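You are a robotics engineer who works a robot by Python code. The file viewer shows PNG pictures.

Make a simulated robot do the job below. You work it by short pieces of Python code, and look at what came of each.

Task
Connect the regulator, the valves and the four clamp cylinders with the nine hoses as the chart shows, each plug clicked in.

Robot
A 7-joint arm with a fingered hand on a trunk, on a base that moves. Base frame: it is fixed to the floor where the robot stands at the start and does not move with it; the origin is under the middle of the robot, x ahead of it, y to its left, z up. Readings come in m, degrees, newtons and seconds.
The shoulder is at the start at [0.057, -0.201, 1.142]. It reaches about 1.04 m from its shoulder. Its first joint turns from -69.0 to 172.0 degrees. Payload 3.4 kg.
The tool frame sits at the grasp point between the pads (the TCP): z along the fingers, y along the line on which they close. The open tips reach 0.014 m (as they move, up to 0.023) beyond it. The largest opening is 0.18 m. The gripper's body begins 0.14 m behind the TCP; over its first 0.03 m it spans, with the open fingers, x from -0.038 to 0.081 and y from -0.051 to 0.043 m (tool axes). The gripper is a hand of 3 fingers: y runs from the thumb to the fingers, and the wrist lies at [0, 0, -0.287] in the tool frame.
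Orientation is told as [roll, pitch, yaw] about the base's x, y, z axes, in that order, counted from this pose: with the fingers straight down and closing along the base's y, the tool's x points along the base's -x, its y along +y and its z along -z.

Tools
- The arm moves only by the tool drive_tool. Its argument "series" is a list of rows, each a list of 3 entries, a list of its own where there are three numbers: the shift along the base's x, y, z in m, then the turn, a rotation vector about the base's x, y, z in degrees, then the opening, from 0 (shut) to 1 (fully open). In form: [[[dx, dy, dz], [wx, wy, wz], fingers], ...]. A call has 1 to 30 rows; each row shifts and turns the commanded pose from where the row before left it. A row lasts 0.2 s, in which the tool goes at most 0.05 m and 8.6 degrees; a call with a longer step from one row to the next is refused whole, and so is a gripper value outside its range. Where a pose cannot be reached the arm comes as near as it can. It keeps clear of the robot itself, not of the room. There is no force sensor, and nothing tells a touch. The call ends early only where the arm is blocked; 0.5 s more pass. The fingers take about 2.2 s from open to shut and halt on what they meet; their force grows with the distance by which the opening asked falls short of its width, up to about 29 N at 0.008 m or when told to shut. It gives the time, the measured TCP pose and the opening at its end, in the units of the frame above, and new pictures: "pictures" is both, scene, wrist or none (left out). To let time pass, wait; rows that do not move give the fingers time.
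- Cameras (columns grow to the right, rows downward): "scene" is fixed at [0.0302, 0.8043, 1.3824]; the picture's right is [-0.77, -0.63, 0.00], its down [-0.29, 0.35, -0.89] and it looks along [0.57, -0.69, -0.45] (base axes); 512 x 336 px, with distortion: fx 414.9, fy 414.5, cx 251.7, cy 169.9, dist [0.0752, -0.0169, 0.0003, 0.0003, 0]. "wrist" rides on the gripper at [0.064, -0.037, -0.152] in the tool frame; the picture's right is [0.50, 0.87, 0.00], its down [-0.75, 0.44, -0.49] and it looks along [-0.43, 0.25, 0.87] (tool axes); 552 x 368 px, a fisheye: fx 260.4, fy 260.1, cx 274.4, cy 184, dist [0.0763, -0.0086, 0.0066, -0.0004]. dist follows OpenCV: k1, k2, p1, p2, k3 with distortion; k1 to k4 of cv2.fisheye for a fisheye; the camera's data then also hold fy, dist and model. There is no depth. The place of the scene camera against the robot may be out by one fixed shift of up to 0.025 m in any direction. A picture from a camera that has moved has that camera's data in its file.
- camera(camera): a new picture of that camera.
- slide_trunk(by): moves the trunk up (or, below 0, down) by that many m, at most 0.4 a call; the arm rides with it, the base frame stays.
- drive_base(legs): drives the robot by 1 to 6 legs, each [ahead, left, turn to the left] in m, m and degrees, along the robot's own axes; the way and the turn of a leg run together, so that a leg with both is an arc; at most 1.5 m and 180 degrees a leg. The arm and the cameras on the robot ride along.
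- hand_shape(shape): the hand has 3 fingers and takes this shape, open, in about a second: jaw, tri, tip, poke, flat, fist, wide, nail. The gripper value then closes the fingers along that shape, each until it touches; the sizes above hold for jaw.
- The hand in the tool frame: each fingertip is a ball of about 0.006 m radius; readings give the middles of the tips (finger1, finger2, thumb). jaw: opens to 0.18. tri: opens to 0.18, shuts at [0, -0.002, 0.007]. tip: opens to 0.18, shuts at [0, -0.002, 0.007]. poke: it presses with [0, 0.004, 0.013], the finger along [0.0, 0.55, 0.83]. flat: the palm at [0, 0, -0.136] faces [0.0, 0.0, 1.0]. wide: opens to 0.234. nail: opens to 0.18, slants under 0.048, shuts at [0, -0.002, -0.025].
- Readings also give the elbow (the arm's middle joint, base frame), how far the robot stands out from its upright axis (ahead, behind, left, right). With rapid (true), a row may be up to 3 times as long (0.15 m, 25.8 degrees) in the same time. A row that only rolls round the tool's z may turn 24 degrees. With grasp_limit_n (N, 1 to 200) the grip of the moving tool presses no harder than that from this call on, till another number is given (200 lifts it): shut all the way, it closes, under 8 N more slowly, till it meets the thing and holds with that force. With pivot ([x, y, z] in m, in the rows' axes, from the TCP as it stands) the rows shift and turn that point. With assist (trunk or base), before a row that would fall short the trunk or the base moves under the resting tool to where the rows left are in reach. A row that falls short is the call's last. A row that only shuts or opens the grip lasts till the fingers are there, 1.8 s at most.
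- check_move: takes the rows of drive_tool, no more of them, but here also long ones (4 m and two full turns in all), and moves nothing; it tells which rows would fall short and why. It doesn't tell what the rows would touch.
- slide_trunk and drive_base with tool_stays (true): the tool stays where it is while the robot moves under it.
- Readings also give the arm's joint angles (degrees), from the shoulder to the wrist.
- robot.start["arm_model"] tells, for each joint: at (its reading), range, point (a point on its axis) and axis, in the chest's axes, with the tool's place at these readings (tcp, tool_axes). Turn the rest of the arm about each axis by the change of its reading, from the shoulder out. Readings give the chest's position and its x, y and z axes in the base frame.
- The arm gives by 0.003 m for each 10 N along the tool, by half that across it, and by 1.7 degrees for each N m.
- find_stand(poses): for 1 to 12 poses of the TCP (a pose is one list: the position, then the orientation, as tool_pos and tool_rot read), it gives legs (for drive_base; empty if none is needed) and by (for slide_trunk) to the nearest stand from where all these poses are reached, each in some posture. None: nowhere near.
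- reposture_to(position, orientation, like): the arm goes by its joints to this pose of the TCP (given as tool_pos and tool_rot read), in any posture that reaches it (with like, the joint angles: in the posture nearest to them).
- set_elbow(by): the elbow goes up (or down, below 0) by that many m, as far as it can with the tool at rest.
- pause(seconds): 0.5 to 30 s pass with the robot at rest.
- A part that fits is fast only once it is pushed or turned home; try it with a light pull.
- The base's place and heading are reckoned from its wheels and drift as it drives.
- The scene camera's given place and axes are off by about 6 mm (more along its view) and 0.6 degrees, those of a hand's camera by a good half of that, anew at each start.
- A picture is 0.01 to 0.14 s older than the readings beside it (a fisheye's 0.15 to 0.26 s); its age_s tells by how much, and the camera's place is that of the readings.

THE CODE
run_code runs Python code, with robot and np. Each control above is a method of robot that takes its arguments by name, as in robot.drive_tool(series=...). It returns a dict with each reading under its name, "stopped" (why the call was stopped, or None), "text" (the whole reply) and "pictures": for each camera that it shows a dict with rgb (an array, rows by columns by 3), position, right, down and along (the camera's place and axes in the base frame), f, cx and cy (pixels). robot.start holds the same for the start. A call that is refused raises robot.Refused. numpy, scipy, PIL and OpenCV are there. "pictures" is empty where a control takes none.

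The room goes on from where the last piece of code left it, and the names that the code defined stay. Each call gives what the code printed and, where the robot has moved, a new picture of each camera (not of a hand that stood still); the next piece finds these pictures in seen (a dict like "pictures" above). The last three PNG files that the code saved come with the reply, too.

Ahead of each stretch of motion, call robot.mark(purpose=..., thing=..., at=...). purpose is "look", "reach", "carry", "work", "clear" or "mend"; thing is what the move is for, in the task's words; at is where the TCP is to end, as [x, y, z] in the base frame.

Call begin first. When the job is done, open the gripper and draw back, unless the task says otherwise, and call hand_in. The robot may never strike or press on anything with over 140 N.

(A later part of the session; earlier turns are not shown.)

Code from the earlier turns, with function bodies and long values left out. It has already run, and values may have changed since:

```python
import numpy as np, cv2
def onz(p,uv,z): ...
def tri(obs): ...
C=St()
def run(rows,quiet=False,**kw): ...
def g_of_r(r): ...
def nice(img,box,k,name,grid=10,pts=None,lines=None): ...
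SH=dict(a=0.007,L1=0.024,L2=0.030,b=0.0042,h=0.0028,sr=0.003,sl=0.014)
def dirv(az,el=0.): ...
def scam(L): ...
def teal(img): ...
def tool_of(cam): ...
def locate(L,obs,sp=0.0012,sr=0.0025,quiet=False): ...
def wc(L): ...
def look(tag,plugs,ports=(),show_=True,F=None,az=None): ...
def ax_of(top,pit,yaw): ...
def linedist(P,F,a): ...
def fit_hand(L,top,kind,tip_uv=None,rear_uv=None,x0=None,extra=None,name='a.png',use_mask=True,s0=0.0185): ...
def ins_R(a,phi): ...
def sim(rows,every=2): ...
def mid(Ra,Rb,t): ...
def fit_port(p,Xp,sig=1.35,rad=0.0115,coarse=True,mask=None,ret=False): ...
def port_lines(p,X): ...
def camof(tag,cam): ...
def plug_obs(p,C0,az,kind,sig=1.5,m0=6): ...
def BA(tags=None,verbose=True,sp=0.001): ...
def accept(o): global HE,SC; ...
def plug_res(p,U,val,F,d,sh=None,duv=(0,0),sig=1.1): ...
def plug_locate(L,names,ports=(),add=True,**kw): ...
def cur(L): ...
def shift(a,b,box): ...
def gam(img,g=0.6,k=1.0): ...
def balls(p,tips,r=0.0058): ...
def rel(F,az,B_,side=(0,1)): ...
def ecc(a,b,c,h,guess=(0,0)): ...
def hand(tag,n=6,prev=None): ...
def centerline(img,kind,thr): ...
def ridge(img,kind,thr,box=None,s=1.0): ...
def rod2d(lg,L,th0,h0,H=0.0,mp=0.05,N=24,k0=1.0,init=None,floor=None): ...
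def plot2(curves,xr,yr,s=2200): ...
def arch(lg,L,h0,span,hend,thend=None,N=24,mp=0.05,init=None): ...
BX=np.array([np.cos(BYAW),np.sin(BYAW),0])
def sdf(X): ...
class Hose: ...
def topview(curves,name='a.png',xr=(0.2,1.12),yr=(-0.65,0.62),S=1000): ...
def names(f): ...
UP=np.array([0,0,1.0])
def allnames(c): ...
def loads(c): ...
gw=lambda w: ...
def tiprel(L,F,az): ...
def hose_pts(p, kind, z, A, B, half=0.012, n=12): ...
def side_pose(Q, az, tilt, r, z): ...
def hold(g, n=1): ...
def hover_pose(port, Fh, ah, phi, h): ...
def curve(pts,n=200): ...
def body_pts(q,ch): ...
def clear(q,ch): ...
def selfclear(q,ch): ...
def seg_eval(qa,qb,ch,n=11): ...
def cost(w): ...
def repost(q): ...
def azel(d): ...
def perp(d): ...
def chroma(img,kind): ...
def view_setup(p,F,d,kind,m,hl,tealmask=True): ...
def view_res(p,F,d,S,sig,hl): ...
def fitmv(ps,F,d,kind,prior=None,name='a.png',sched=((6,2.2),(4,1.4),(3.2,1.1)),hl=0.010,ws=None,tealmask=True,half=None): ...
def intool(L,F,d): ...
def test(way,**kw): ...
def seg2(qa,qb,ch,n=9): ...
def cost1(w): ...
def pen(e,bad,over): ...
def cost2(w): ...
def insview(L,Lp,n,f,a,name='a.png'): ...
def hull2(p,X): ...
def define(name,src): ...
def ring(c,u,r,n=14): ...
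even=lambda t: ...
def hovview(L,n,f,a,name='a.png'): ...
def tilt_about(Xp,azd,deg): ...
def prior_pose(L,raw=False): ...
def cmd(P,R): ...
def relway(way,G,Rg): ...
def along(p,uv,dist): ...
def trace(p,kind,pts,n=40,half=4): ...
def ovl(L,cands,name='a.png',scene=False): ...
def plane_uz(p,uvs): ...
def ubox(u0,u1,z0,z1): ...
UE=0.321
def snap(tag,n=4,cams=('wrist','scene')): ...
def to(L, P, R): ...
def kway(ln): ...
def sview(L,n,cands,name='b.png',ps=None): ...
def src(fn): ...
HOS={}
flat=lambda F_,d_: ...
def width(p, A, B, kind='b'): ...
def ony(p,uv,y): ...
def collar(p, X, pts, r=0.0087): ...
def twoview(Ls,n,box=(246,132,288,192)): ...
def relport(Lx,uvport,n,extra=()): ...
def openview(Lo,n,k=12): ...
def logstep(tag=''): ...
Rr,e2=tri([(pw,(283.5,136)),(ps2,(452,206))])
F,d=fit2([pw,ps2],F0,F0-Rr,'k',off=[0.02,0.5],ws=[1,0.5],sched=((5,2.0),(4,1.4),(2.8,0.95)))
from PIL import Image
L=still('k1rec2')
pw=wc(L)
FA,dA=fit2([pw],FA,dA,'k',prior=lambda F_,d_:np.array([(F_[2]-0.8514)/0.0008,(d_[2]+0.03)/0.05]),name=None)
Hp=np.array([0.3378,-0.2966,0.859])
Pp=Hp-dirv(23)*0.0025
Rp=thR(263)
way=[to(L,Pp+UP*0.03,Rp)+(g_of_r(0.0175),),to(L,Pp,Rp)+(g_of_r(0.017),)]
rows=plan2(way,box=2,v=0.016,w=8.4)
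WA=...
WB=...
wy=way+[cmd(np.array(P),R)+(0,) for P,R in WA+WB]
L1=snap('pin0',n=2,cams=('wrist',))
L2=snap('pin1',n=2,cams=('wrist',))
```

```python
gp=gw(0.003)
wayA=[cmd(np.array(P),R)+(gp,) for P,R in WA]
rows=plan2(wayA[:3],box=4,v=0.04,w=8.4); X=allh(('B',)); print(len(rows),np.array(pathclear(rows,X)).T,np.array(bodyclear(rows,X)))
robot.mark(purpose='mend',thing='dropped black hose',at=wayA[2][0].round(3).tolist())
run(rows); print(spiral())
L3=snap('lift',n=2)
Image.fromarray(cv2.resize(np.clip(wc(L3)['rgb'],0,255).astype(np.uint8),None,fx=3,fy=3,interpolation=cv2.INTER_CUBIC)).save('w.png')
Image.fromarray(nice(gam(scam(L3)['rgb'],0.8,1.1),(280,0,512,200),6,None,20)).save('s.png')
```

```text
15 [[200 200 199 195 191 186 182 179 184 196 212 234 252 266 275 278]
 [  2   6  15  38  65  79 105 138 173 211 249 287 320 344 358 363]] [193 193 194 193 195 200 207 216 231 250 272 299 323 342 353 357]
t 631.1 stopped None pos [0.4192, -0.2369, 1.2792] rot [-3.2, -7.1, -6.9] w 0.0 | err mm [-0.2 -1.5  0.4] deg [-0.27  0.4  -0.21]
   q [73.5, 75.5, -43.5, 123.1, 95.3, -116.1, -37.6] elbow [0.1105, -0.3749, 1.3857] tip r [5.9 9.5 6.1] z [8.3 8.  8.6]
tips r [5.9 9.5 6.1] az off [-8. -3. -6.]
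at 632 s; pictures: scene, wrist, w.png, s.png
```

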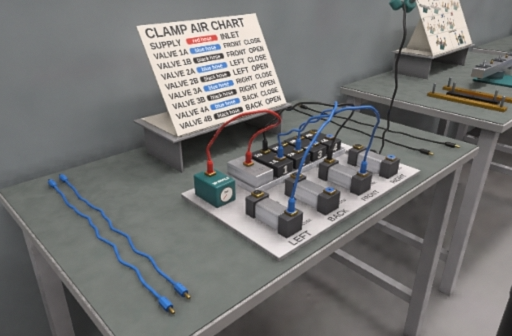

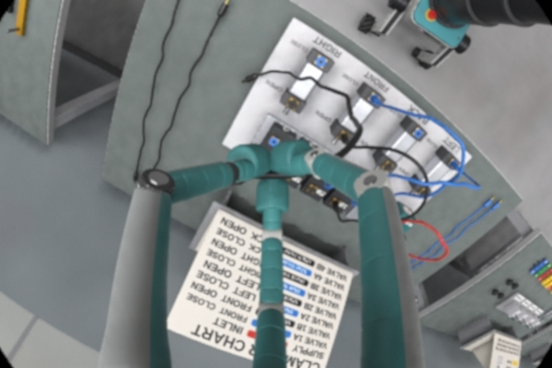

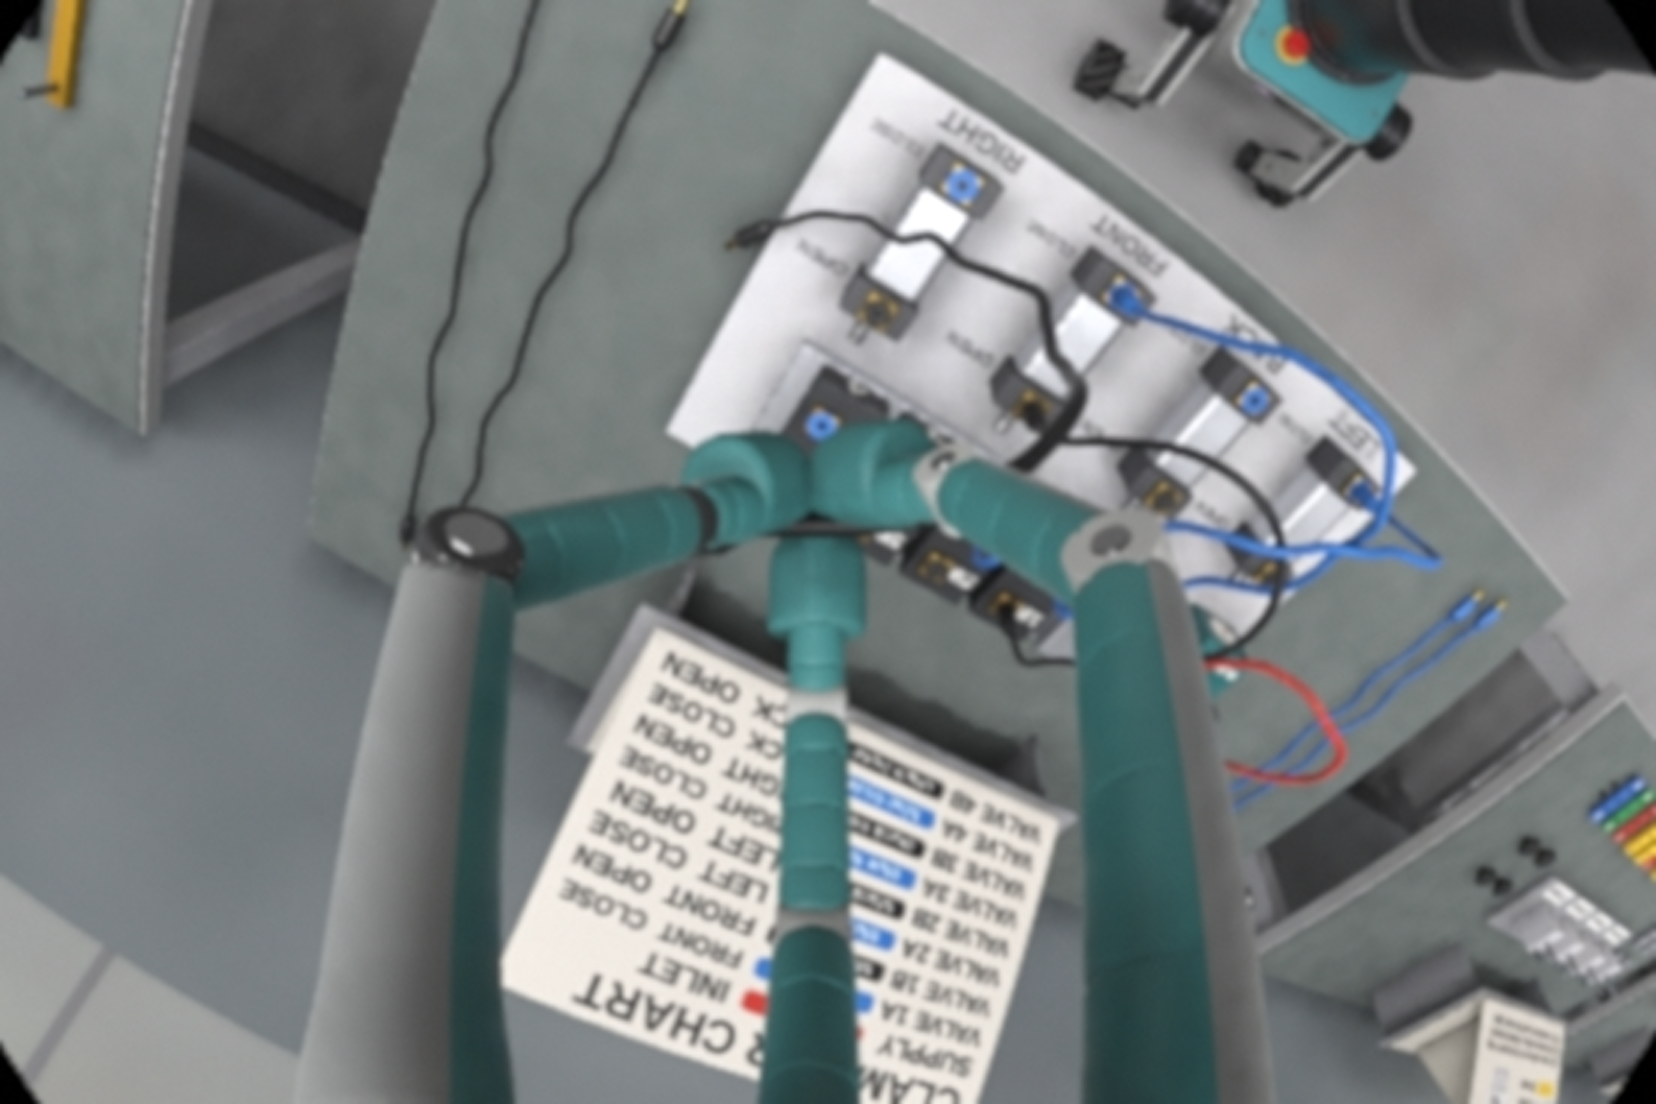

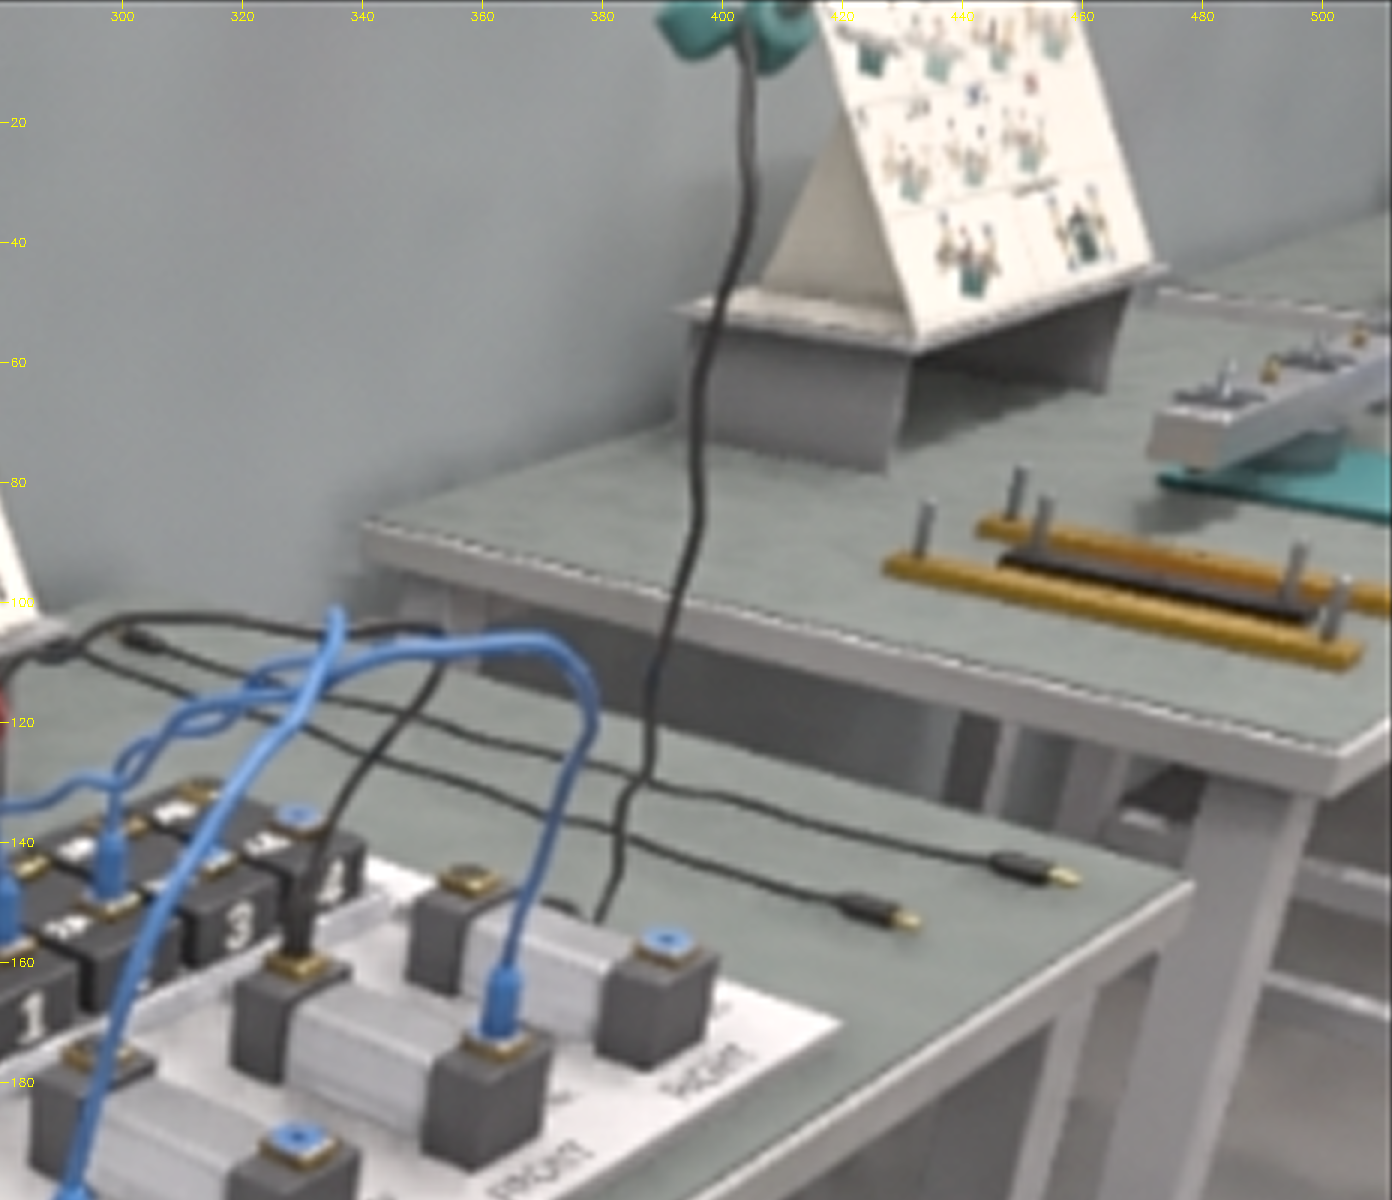

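```python
HOS.pop('B',None)
wy=[cmd(np.array(P),R)+(gp,) for P,R in [((0.52,-0.325,1.375),thR(263,-28,22)),((0.745,-0.39,1.385),thR(263,-28,40))]]
rows=plan2(wy,box=6,v=0.04,w=8.4); print(len(rows),ok(rows)[1][:60])
robot.mark(purpose='mend',thing='dropped black hose',at=wy[-1][0].round(3).tolist())
run(rows); print(spiral())
L3=snap('lift',n=2)
Image.fromarray(cv2.resize(np.clip(wc(L3)['rgb'],0,255).astype(np.uint8),None,fx=3,fy=3,interpolation=cv2.INTER_CUBIC)).save('w.png')
Image.fromarray(nice(gam(scam(L3)['rgb'],0.8,1.1),(240,0,472,200),6,None,20)).save('s.png')
```

```text
17 every row is in reach
fingertips at the last pose, as now be
t 636.1 stopped None pos [0.7441, -0.3971, 1.3798] rot [-17.1, -37.0, -1.5] w 0.0 | err mm [-0.5 -2.2 -4. ] deg [-0.29 -0.12 -0.42]
   q [91.1, 49.9, -60.5, 67.5, 51.5, -86.6, -74.2] elbow [0.2583, -0.2885, 1.4197] tip r [5.9 9.5 6.1] z [8.3 8.  8.6]
tips r [5.9 9.5 6.1] az off [-8. -3. -6.]
at 637 s; pictures: scene, wrist, w.png, s.png
```

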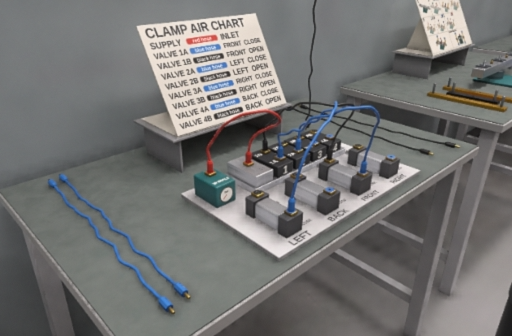

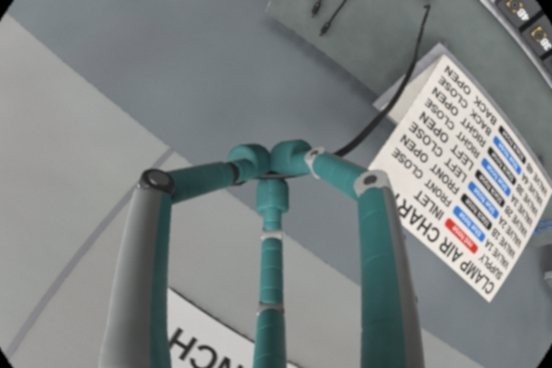

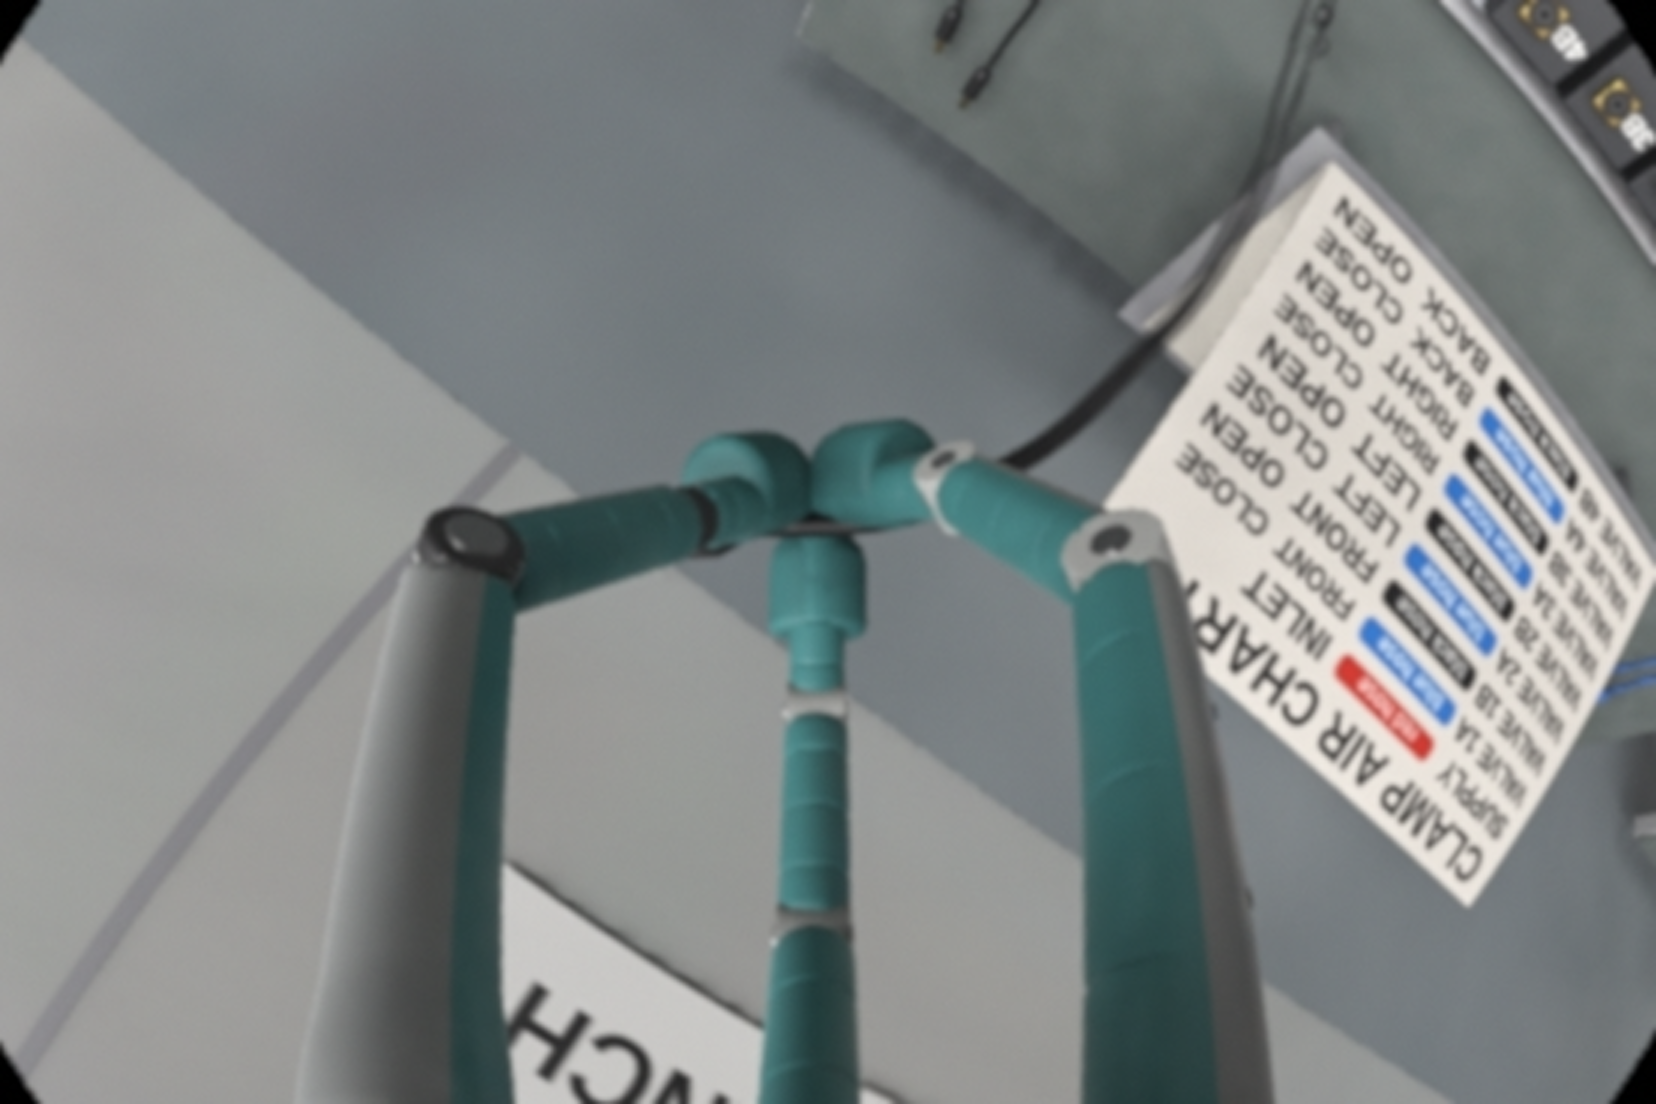

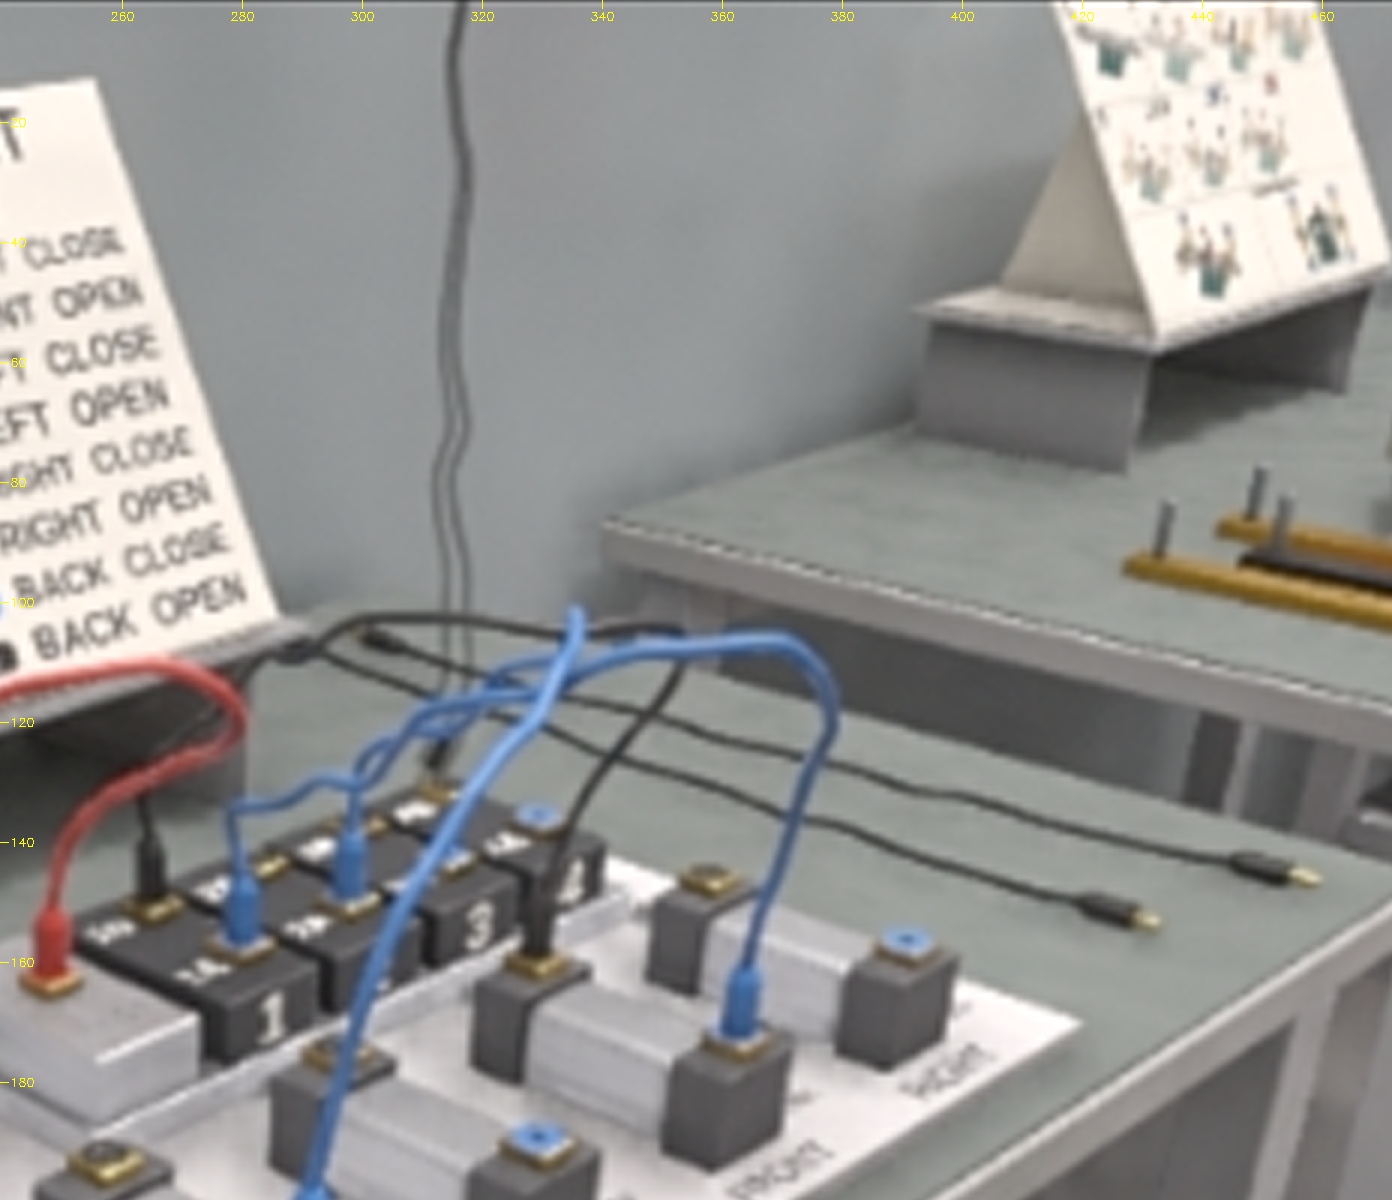

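```python
WB=[((0.715,-0.395,1.335),thR(255,-28,35)),((0.60,-0.382,1.225),thR(235,-28,24)),((0.45,-0.356,1.075),thR(205,-28,10)),((0.29,-0.329,0.915),thR(172)),((0.25,-0.323,0.868),thR(168)),((0.222,-0.319,0.84),thR(168))]
wy=[cmd(np.array(P),R)+(gp,) for P,R in WB]
rows=plan2(wy,box=3,v=0.04,w=8.4); print(len(rows),ok(rows)[1][:60]); print(np.array(pathclear(rows,allh())).T)
robot.mark(purpose='mend',thing='dropped black hose',at=wy[-1][0].round(3).tolist())
run(rows); print(spiral())
L3=snap('laid',n=2)
Image.fromarray(cv2.resize(np.clip(wc(L3)['rgb'],0,255).astype(np.uint8),None,fx=3,fy=3,interpolation=cv2.INTER_CUBIC)).save('w.png')
Image.fromarray(nice(gam(scam(L3)['rgb'],0.8,1.1),(280,60,512,240),6,None,20)).save('s.png')
```

```text
23 every row is in reach
fingertips at the last pose, as now be
[[479 475 463 443 419 395 373 352 332 314 299 286 277 264 254 243 233 226 223 224 229 236 242 244]
 [217 220 228 244 267 267 267 272 281 290 271 244 219 197 176 155 132 106  79  51  27  27  31  33]]
t 645.8 stopped None pos [0.2194, -0.3257, 0.8384] rot [-0.3, 0.1, -102.1] w 0.0 | err mm [-2.1 -1.  -0.4] deg [ 0.16  0.27 -0.19]
   q [24.7, 95.8, -80.8, 121.8, 57.3, -41.7, 53.7] elbow [-0.0067, -0.3966, 1.406] tip r [ 5.9 10.5  6.1] z [8.3 7.8 8.6]
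tips r [ 5.9 10.5  6.1] az off [ -8. -10.  -6.]
at 646 s; pictures: scene, wrist, w.png, s.png
```

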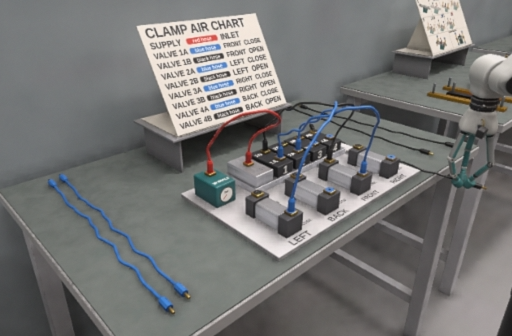

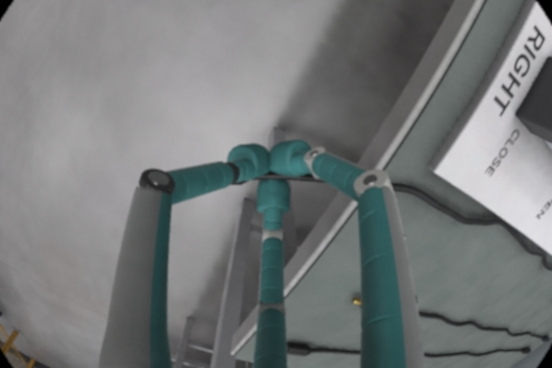

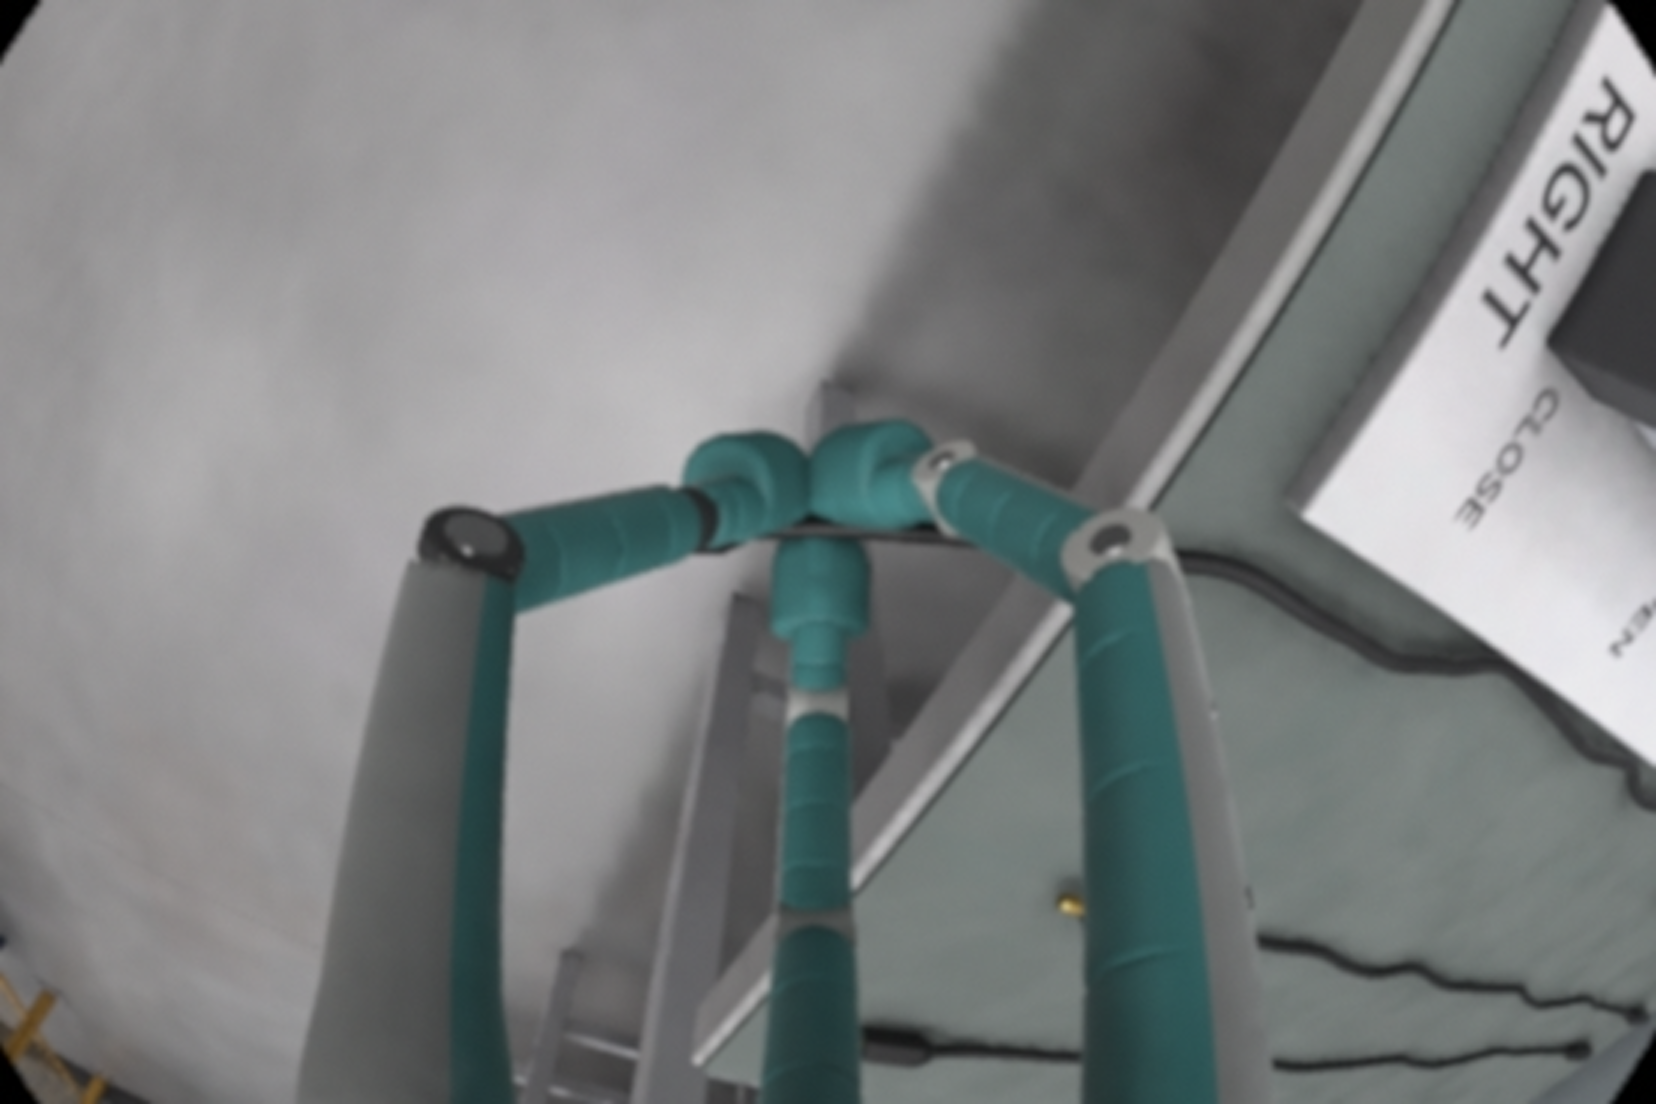

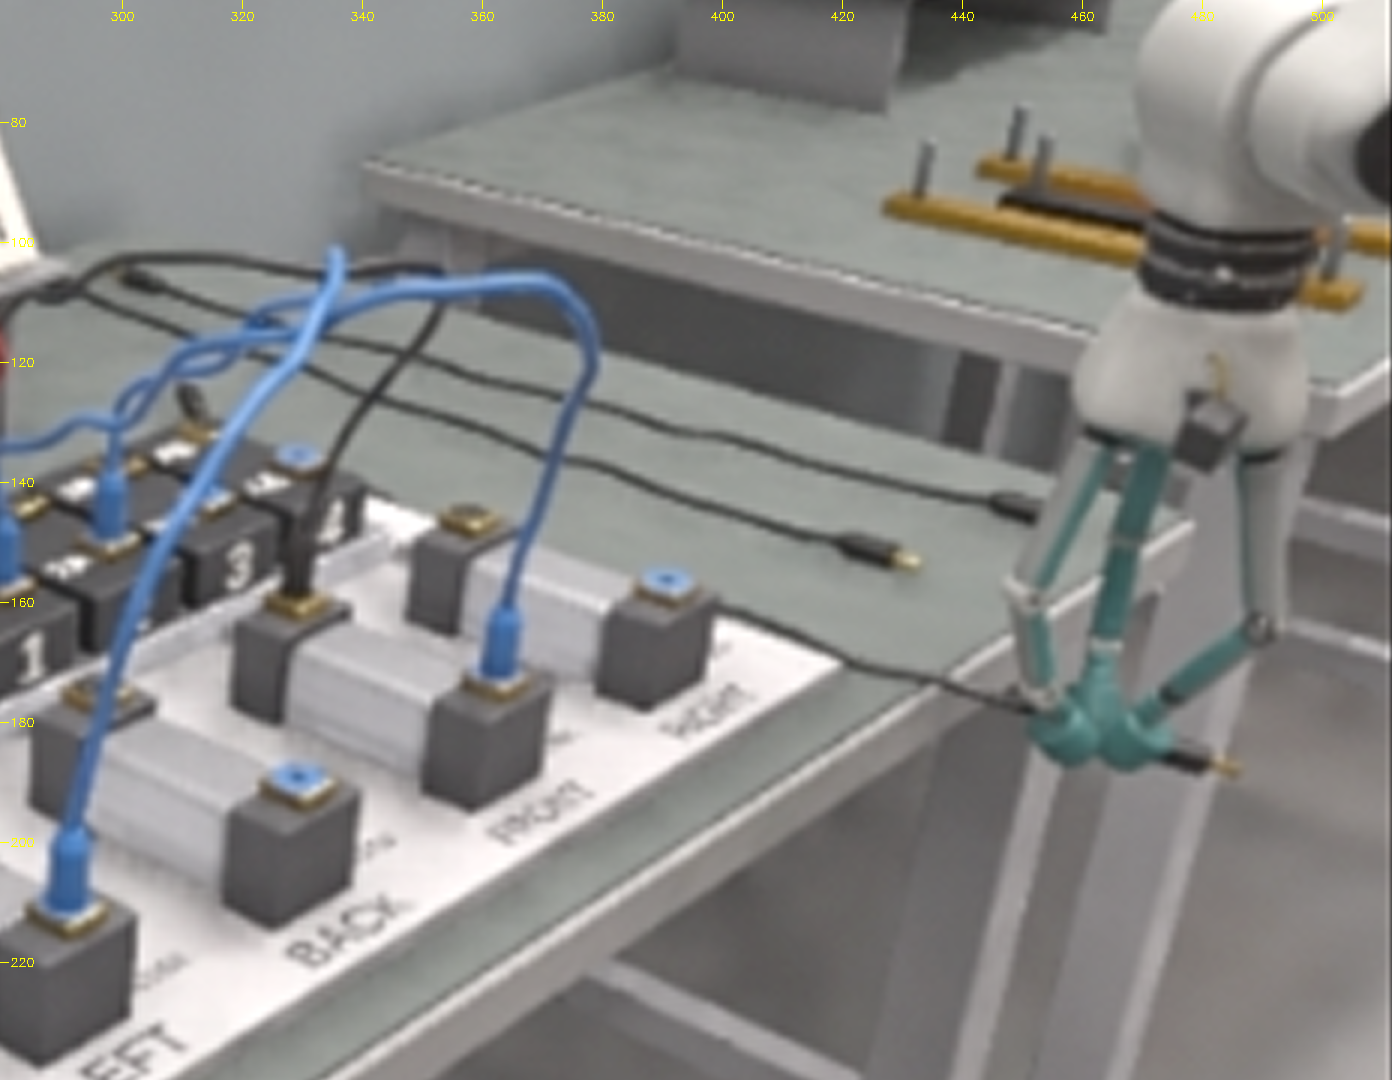

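```python
robot.mark(purpose='mend',thing='dropped black hose',at=(C.cp-UP*0.012).round(3).tolist())
run([[[0.001,0,-0.006],[0,0,0],gp]]*2+hold(g_of_r(0.024),3),grasp_limit_n=14)
L=settle('k1h'); pw=wc(L); ps=scam2(L)
Image.fromarray(nice(gam(pw['rgb'],0.7,1.2),(200,60,400,260),6,None,10)).save('w.png')
Image.fromarray(nice(gam(ps['rgb'],0.7,1.2),(400,140,512,250),10,None,10)).save('s.png')
```

```text
t 647.6 stopped None pos [0.2211, -0.3247, 0.8245] rot [-0.3, 0.1, -102.1] w 0.0365 | err mm [-2.4  0.  -2.3] deg [ 0.16  0.27 -0.19]
   q [24.2, 94.1, -81.1, 120.1, 56.4, -41.2, 54.1] elbow [-0.0063, -0.3941, 1.3934] tip r [24.2 24.6 23.7] z [6.7 6.9 7. ]
settle 1 0.02
cap shift [-1.52 -0.6 ] rms 0.22
at 650 s; pictures: scene, wrist, w.png, s.png
```

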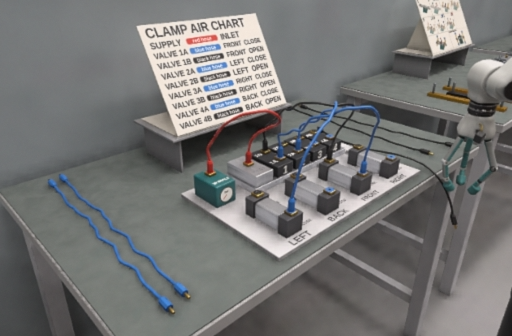

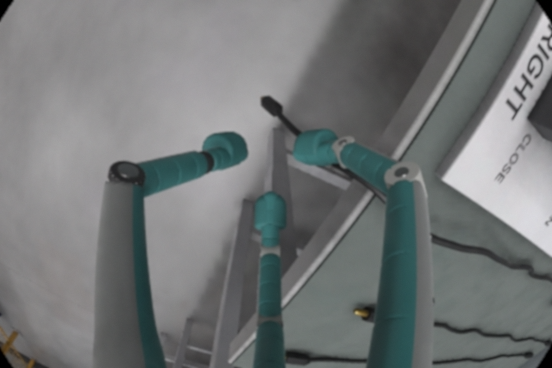

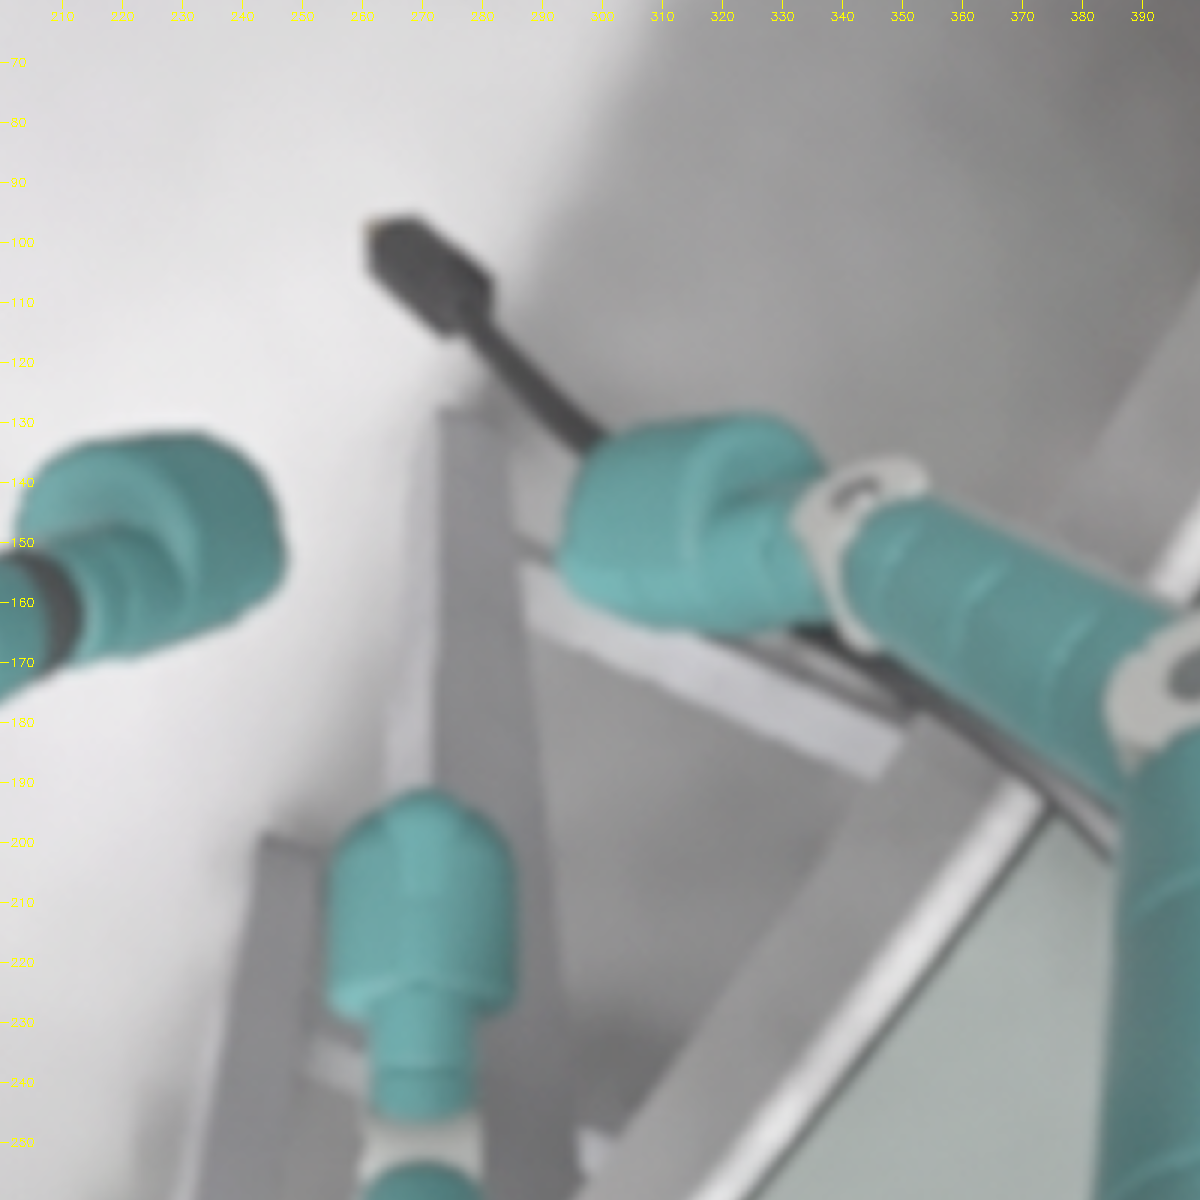

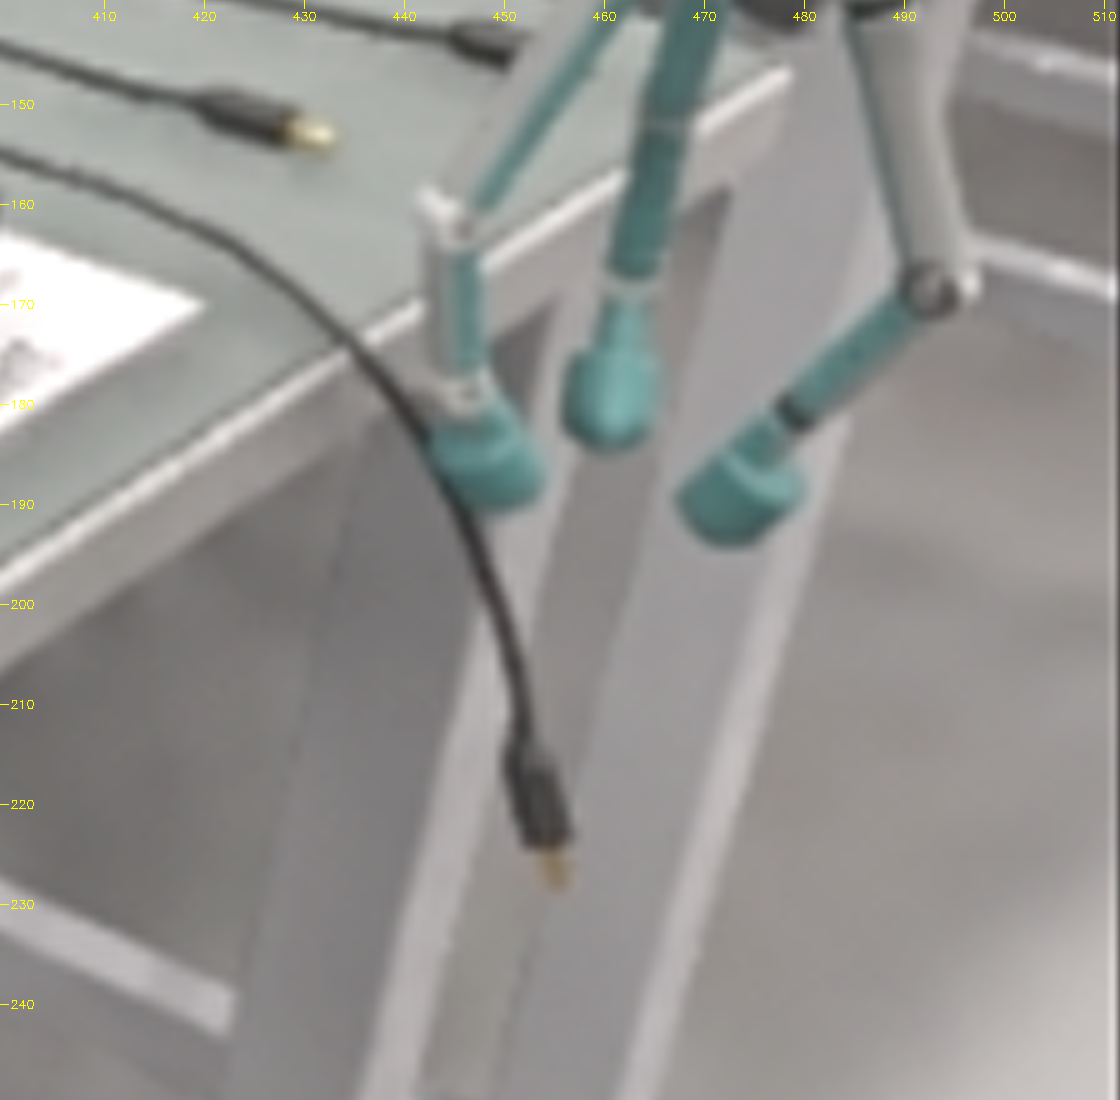

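```python
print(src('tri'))
F0=tri([pw,ps],[[266.5,101],[454.5,224]]); print(F0)
F0=F0[0] if isinstance(F0,tuple) else F0
Rr=tri([pw,ps],[[277.5,111.5],[452,213.5]]); print(Rr); Rr=Rr[0] if isinstance(Rr,tuple) else Rr
F,d=fit2([pw,ps],F0,F0-Rr,'k',off=[0.02,0.6],ws=[1,0.5])
print(cur(L)[0], F@BX-UE)
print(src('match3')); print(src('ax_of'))
```

```text
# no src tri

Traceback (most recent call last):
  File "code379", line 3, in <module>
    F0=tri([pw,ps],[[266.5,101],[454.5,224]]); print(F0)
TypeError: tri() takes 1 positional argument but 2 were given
at 650 s; pictures: none, as the robot has not moved
```

```python
F0=tri([(pw,[266.5,101]),(ps,[454.5,224])]); print(F0)
F0=F0[0] if isinstance(F0,tuple) else F0
Rr=tri([(pw,[277.5,111.5]),(ps,[452,213.5])]); print(Rr); Rr=Rr[0] if isinstance(Rr,tuple) else Rr
F,d=fit2([pw,ps],F0,F0-Rr,'k',off=[0.02,0.6],ws=[1,0.5])
print(cur(L)[0], F@BX-UE)
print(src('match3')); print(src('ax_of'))
```

```text
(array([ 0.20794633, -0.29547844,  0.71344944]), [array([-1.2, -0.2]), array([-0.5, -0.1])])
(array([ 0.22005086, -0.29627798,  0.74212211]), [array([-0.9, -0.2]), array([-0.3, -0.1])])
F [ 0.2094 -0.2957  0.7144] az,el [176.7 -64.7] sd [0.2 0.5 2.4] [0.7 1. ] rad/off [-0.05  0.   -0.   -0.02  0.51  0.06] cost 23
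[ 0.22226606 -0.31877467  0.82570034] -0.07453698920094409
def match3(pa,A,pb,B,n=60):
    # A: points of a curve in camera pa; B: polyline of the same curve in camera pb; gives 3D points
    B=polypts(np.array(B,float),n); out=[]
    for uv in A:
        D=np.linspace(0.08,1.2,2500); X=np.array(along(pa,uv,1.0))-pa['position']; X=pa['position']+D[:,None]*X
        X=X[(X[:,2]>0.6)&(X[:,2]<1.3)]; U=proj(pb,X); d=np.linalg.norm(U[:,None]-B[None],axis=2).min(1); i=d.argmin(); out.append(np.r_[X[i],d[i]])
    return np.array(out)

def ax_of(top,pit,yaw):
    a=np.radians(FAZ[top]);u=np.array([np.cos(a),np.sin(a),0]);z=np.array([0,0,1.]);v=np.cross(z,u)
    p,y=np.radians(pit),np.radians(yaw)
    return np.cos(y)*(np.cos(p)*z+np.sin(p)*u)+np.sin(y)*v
at 650 s; pictures: a.png
```

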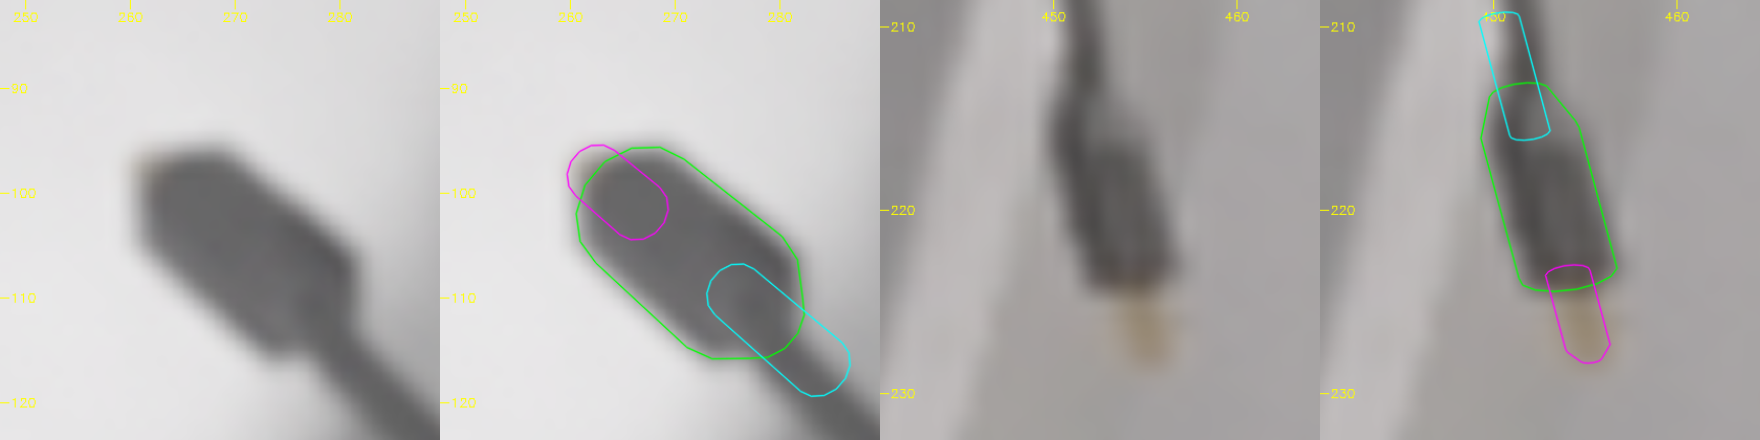

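```python
Bs=[(452,213),(451.3,207),(449.5,200),(446.5,192),(443,185),(439.5,179),(435,174),(430,169.5),(422,164)]
M=match3(pw,[(285,120),(292,127.5),(298,133.5),(335,165),(350,175.5),(365,186),(384,200)],ps,Bs); print(M.round(4))
HOS['B']=np.vstack([F-d*0.03,M[:,:3]])
Rg=frame_top(dirv(177,-81),dirv(177)); Pg=encl_pose(F,d,Rg,0.015); print(Pg, np.degrees(np.arccos(Rg[:,2]@d)))
Pt,Rt=cur(L)
via=[(np.array([0.208,-0.303,0.795]),frame_top(dirv(177,-85),dirv(174)))]
way=[to(L,P,R)+(g_of_r(0.024),) for P,R in via]+[to(L,Pg-Rg[:,2]*0.028,Rg)+(g_of_r(0.023),),to(L,Pg,Rg)+(g_of_r(0.021),)]
rows=prep(way,box=2,v=0.024)
```

```text
[[ 0.2271 -0.2959  0.7663  0.0592]
 [ 0.233  -0.2972  0.7782  0.0427]
 [ 0.2379 -0.2984  0.7859  0.0583]
 [ 0.2632 -0.3019  0.8203  0.0414]
 [ 0.272  -0.3021  0.8304  0.0655]
 [ 0.282  -0.3033  0.8371  0.0463]
 [ 0.2954 -0.3057  0.8443  0.0525]]
[ 0.21682711 -0.29614487  0.7343664 ] 16.252347248841147
7 every row is in reach
fingertips at the last pose, as now bent (base frame): [[0.228, -0.282, 0.725], [0.226, -0.324, 0.725], [0.191, -0.301, 0.73]]
hose  [ 8  7  8  6  7 10 11 13]
solid [18 20 25 23 11  6  8 10]
body  [106 102  91  73  51  31  19  15]
at 650 s; pictures: scene, wrist
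```

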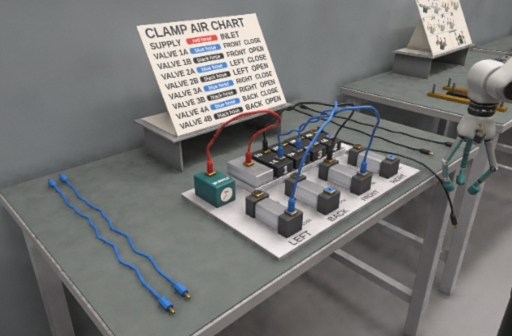

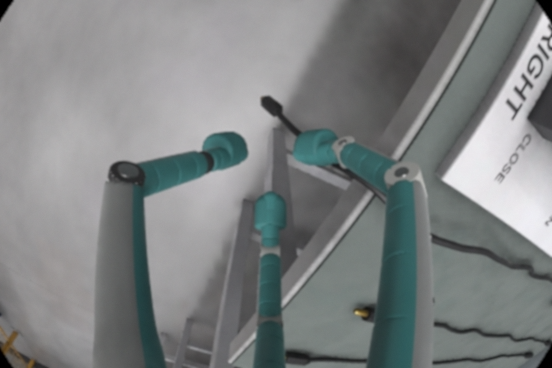

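```python
L2,F2,d2=reach(L,F,d,Rg,allh(),'k',via=via,s=0.015,what='black hose plug for VALVE 2B')
```

```text
7 True every row is in reach
fingertips at the last pose, as now bent (base frame): [[0.228, -0.282, 0.725] hose/table clear [6 6] [13 10]
t 652.3 stopped None pos [0.2163, -0.3031, 0.7336] rot [-9.2, 0.1, -92.8] w 0.0298 | err mm [-1.8 -1.  -1.9] deg [ 0.19  0.47 -0.09]
   q [28.0, 78.9, -85.4, 106.3, 62.2, -48.6, 40.2] elbow [0.0425, -0.384, 1.3051] tip r [22.5 22.  22.2] z [7.9 6.5 7.9]
cap shift [-1.44 -0.45] rms 0.22
F [ 0.2096 -0.2966  0.7149] az,el [178.7 -66.1] sd [0.1 0.7 1.6] [0.7 0.7] rad/off [-0.01  0.    0.   -0.01  0.43  0.01] cost 62
in tool: s 13.8 off [ 0.5 -0.6] alpha 14.7 dir -93
at 652 s; pictures: scene, wrist, a.png
```

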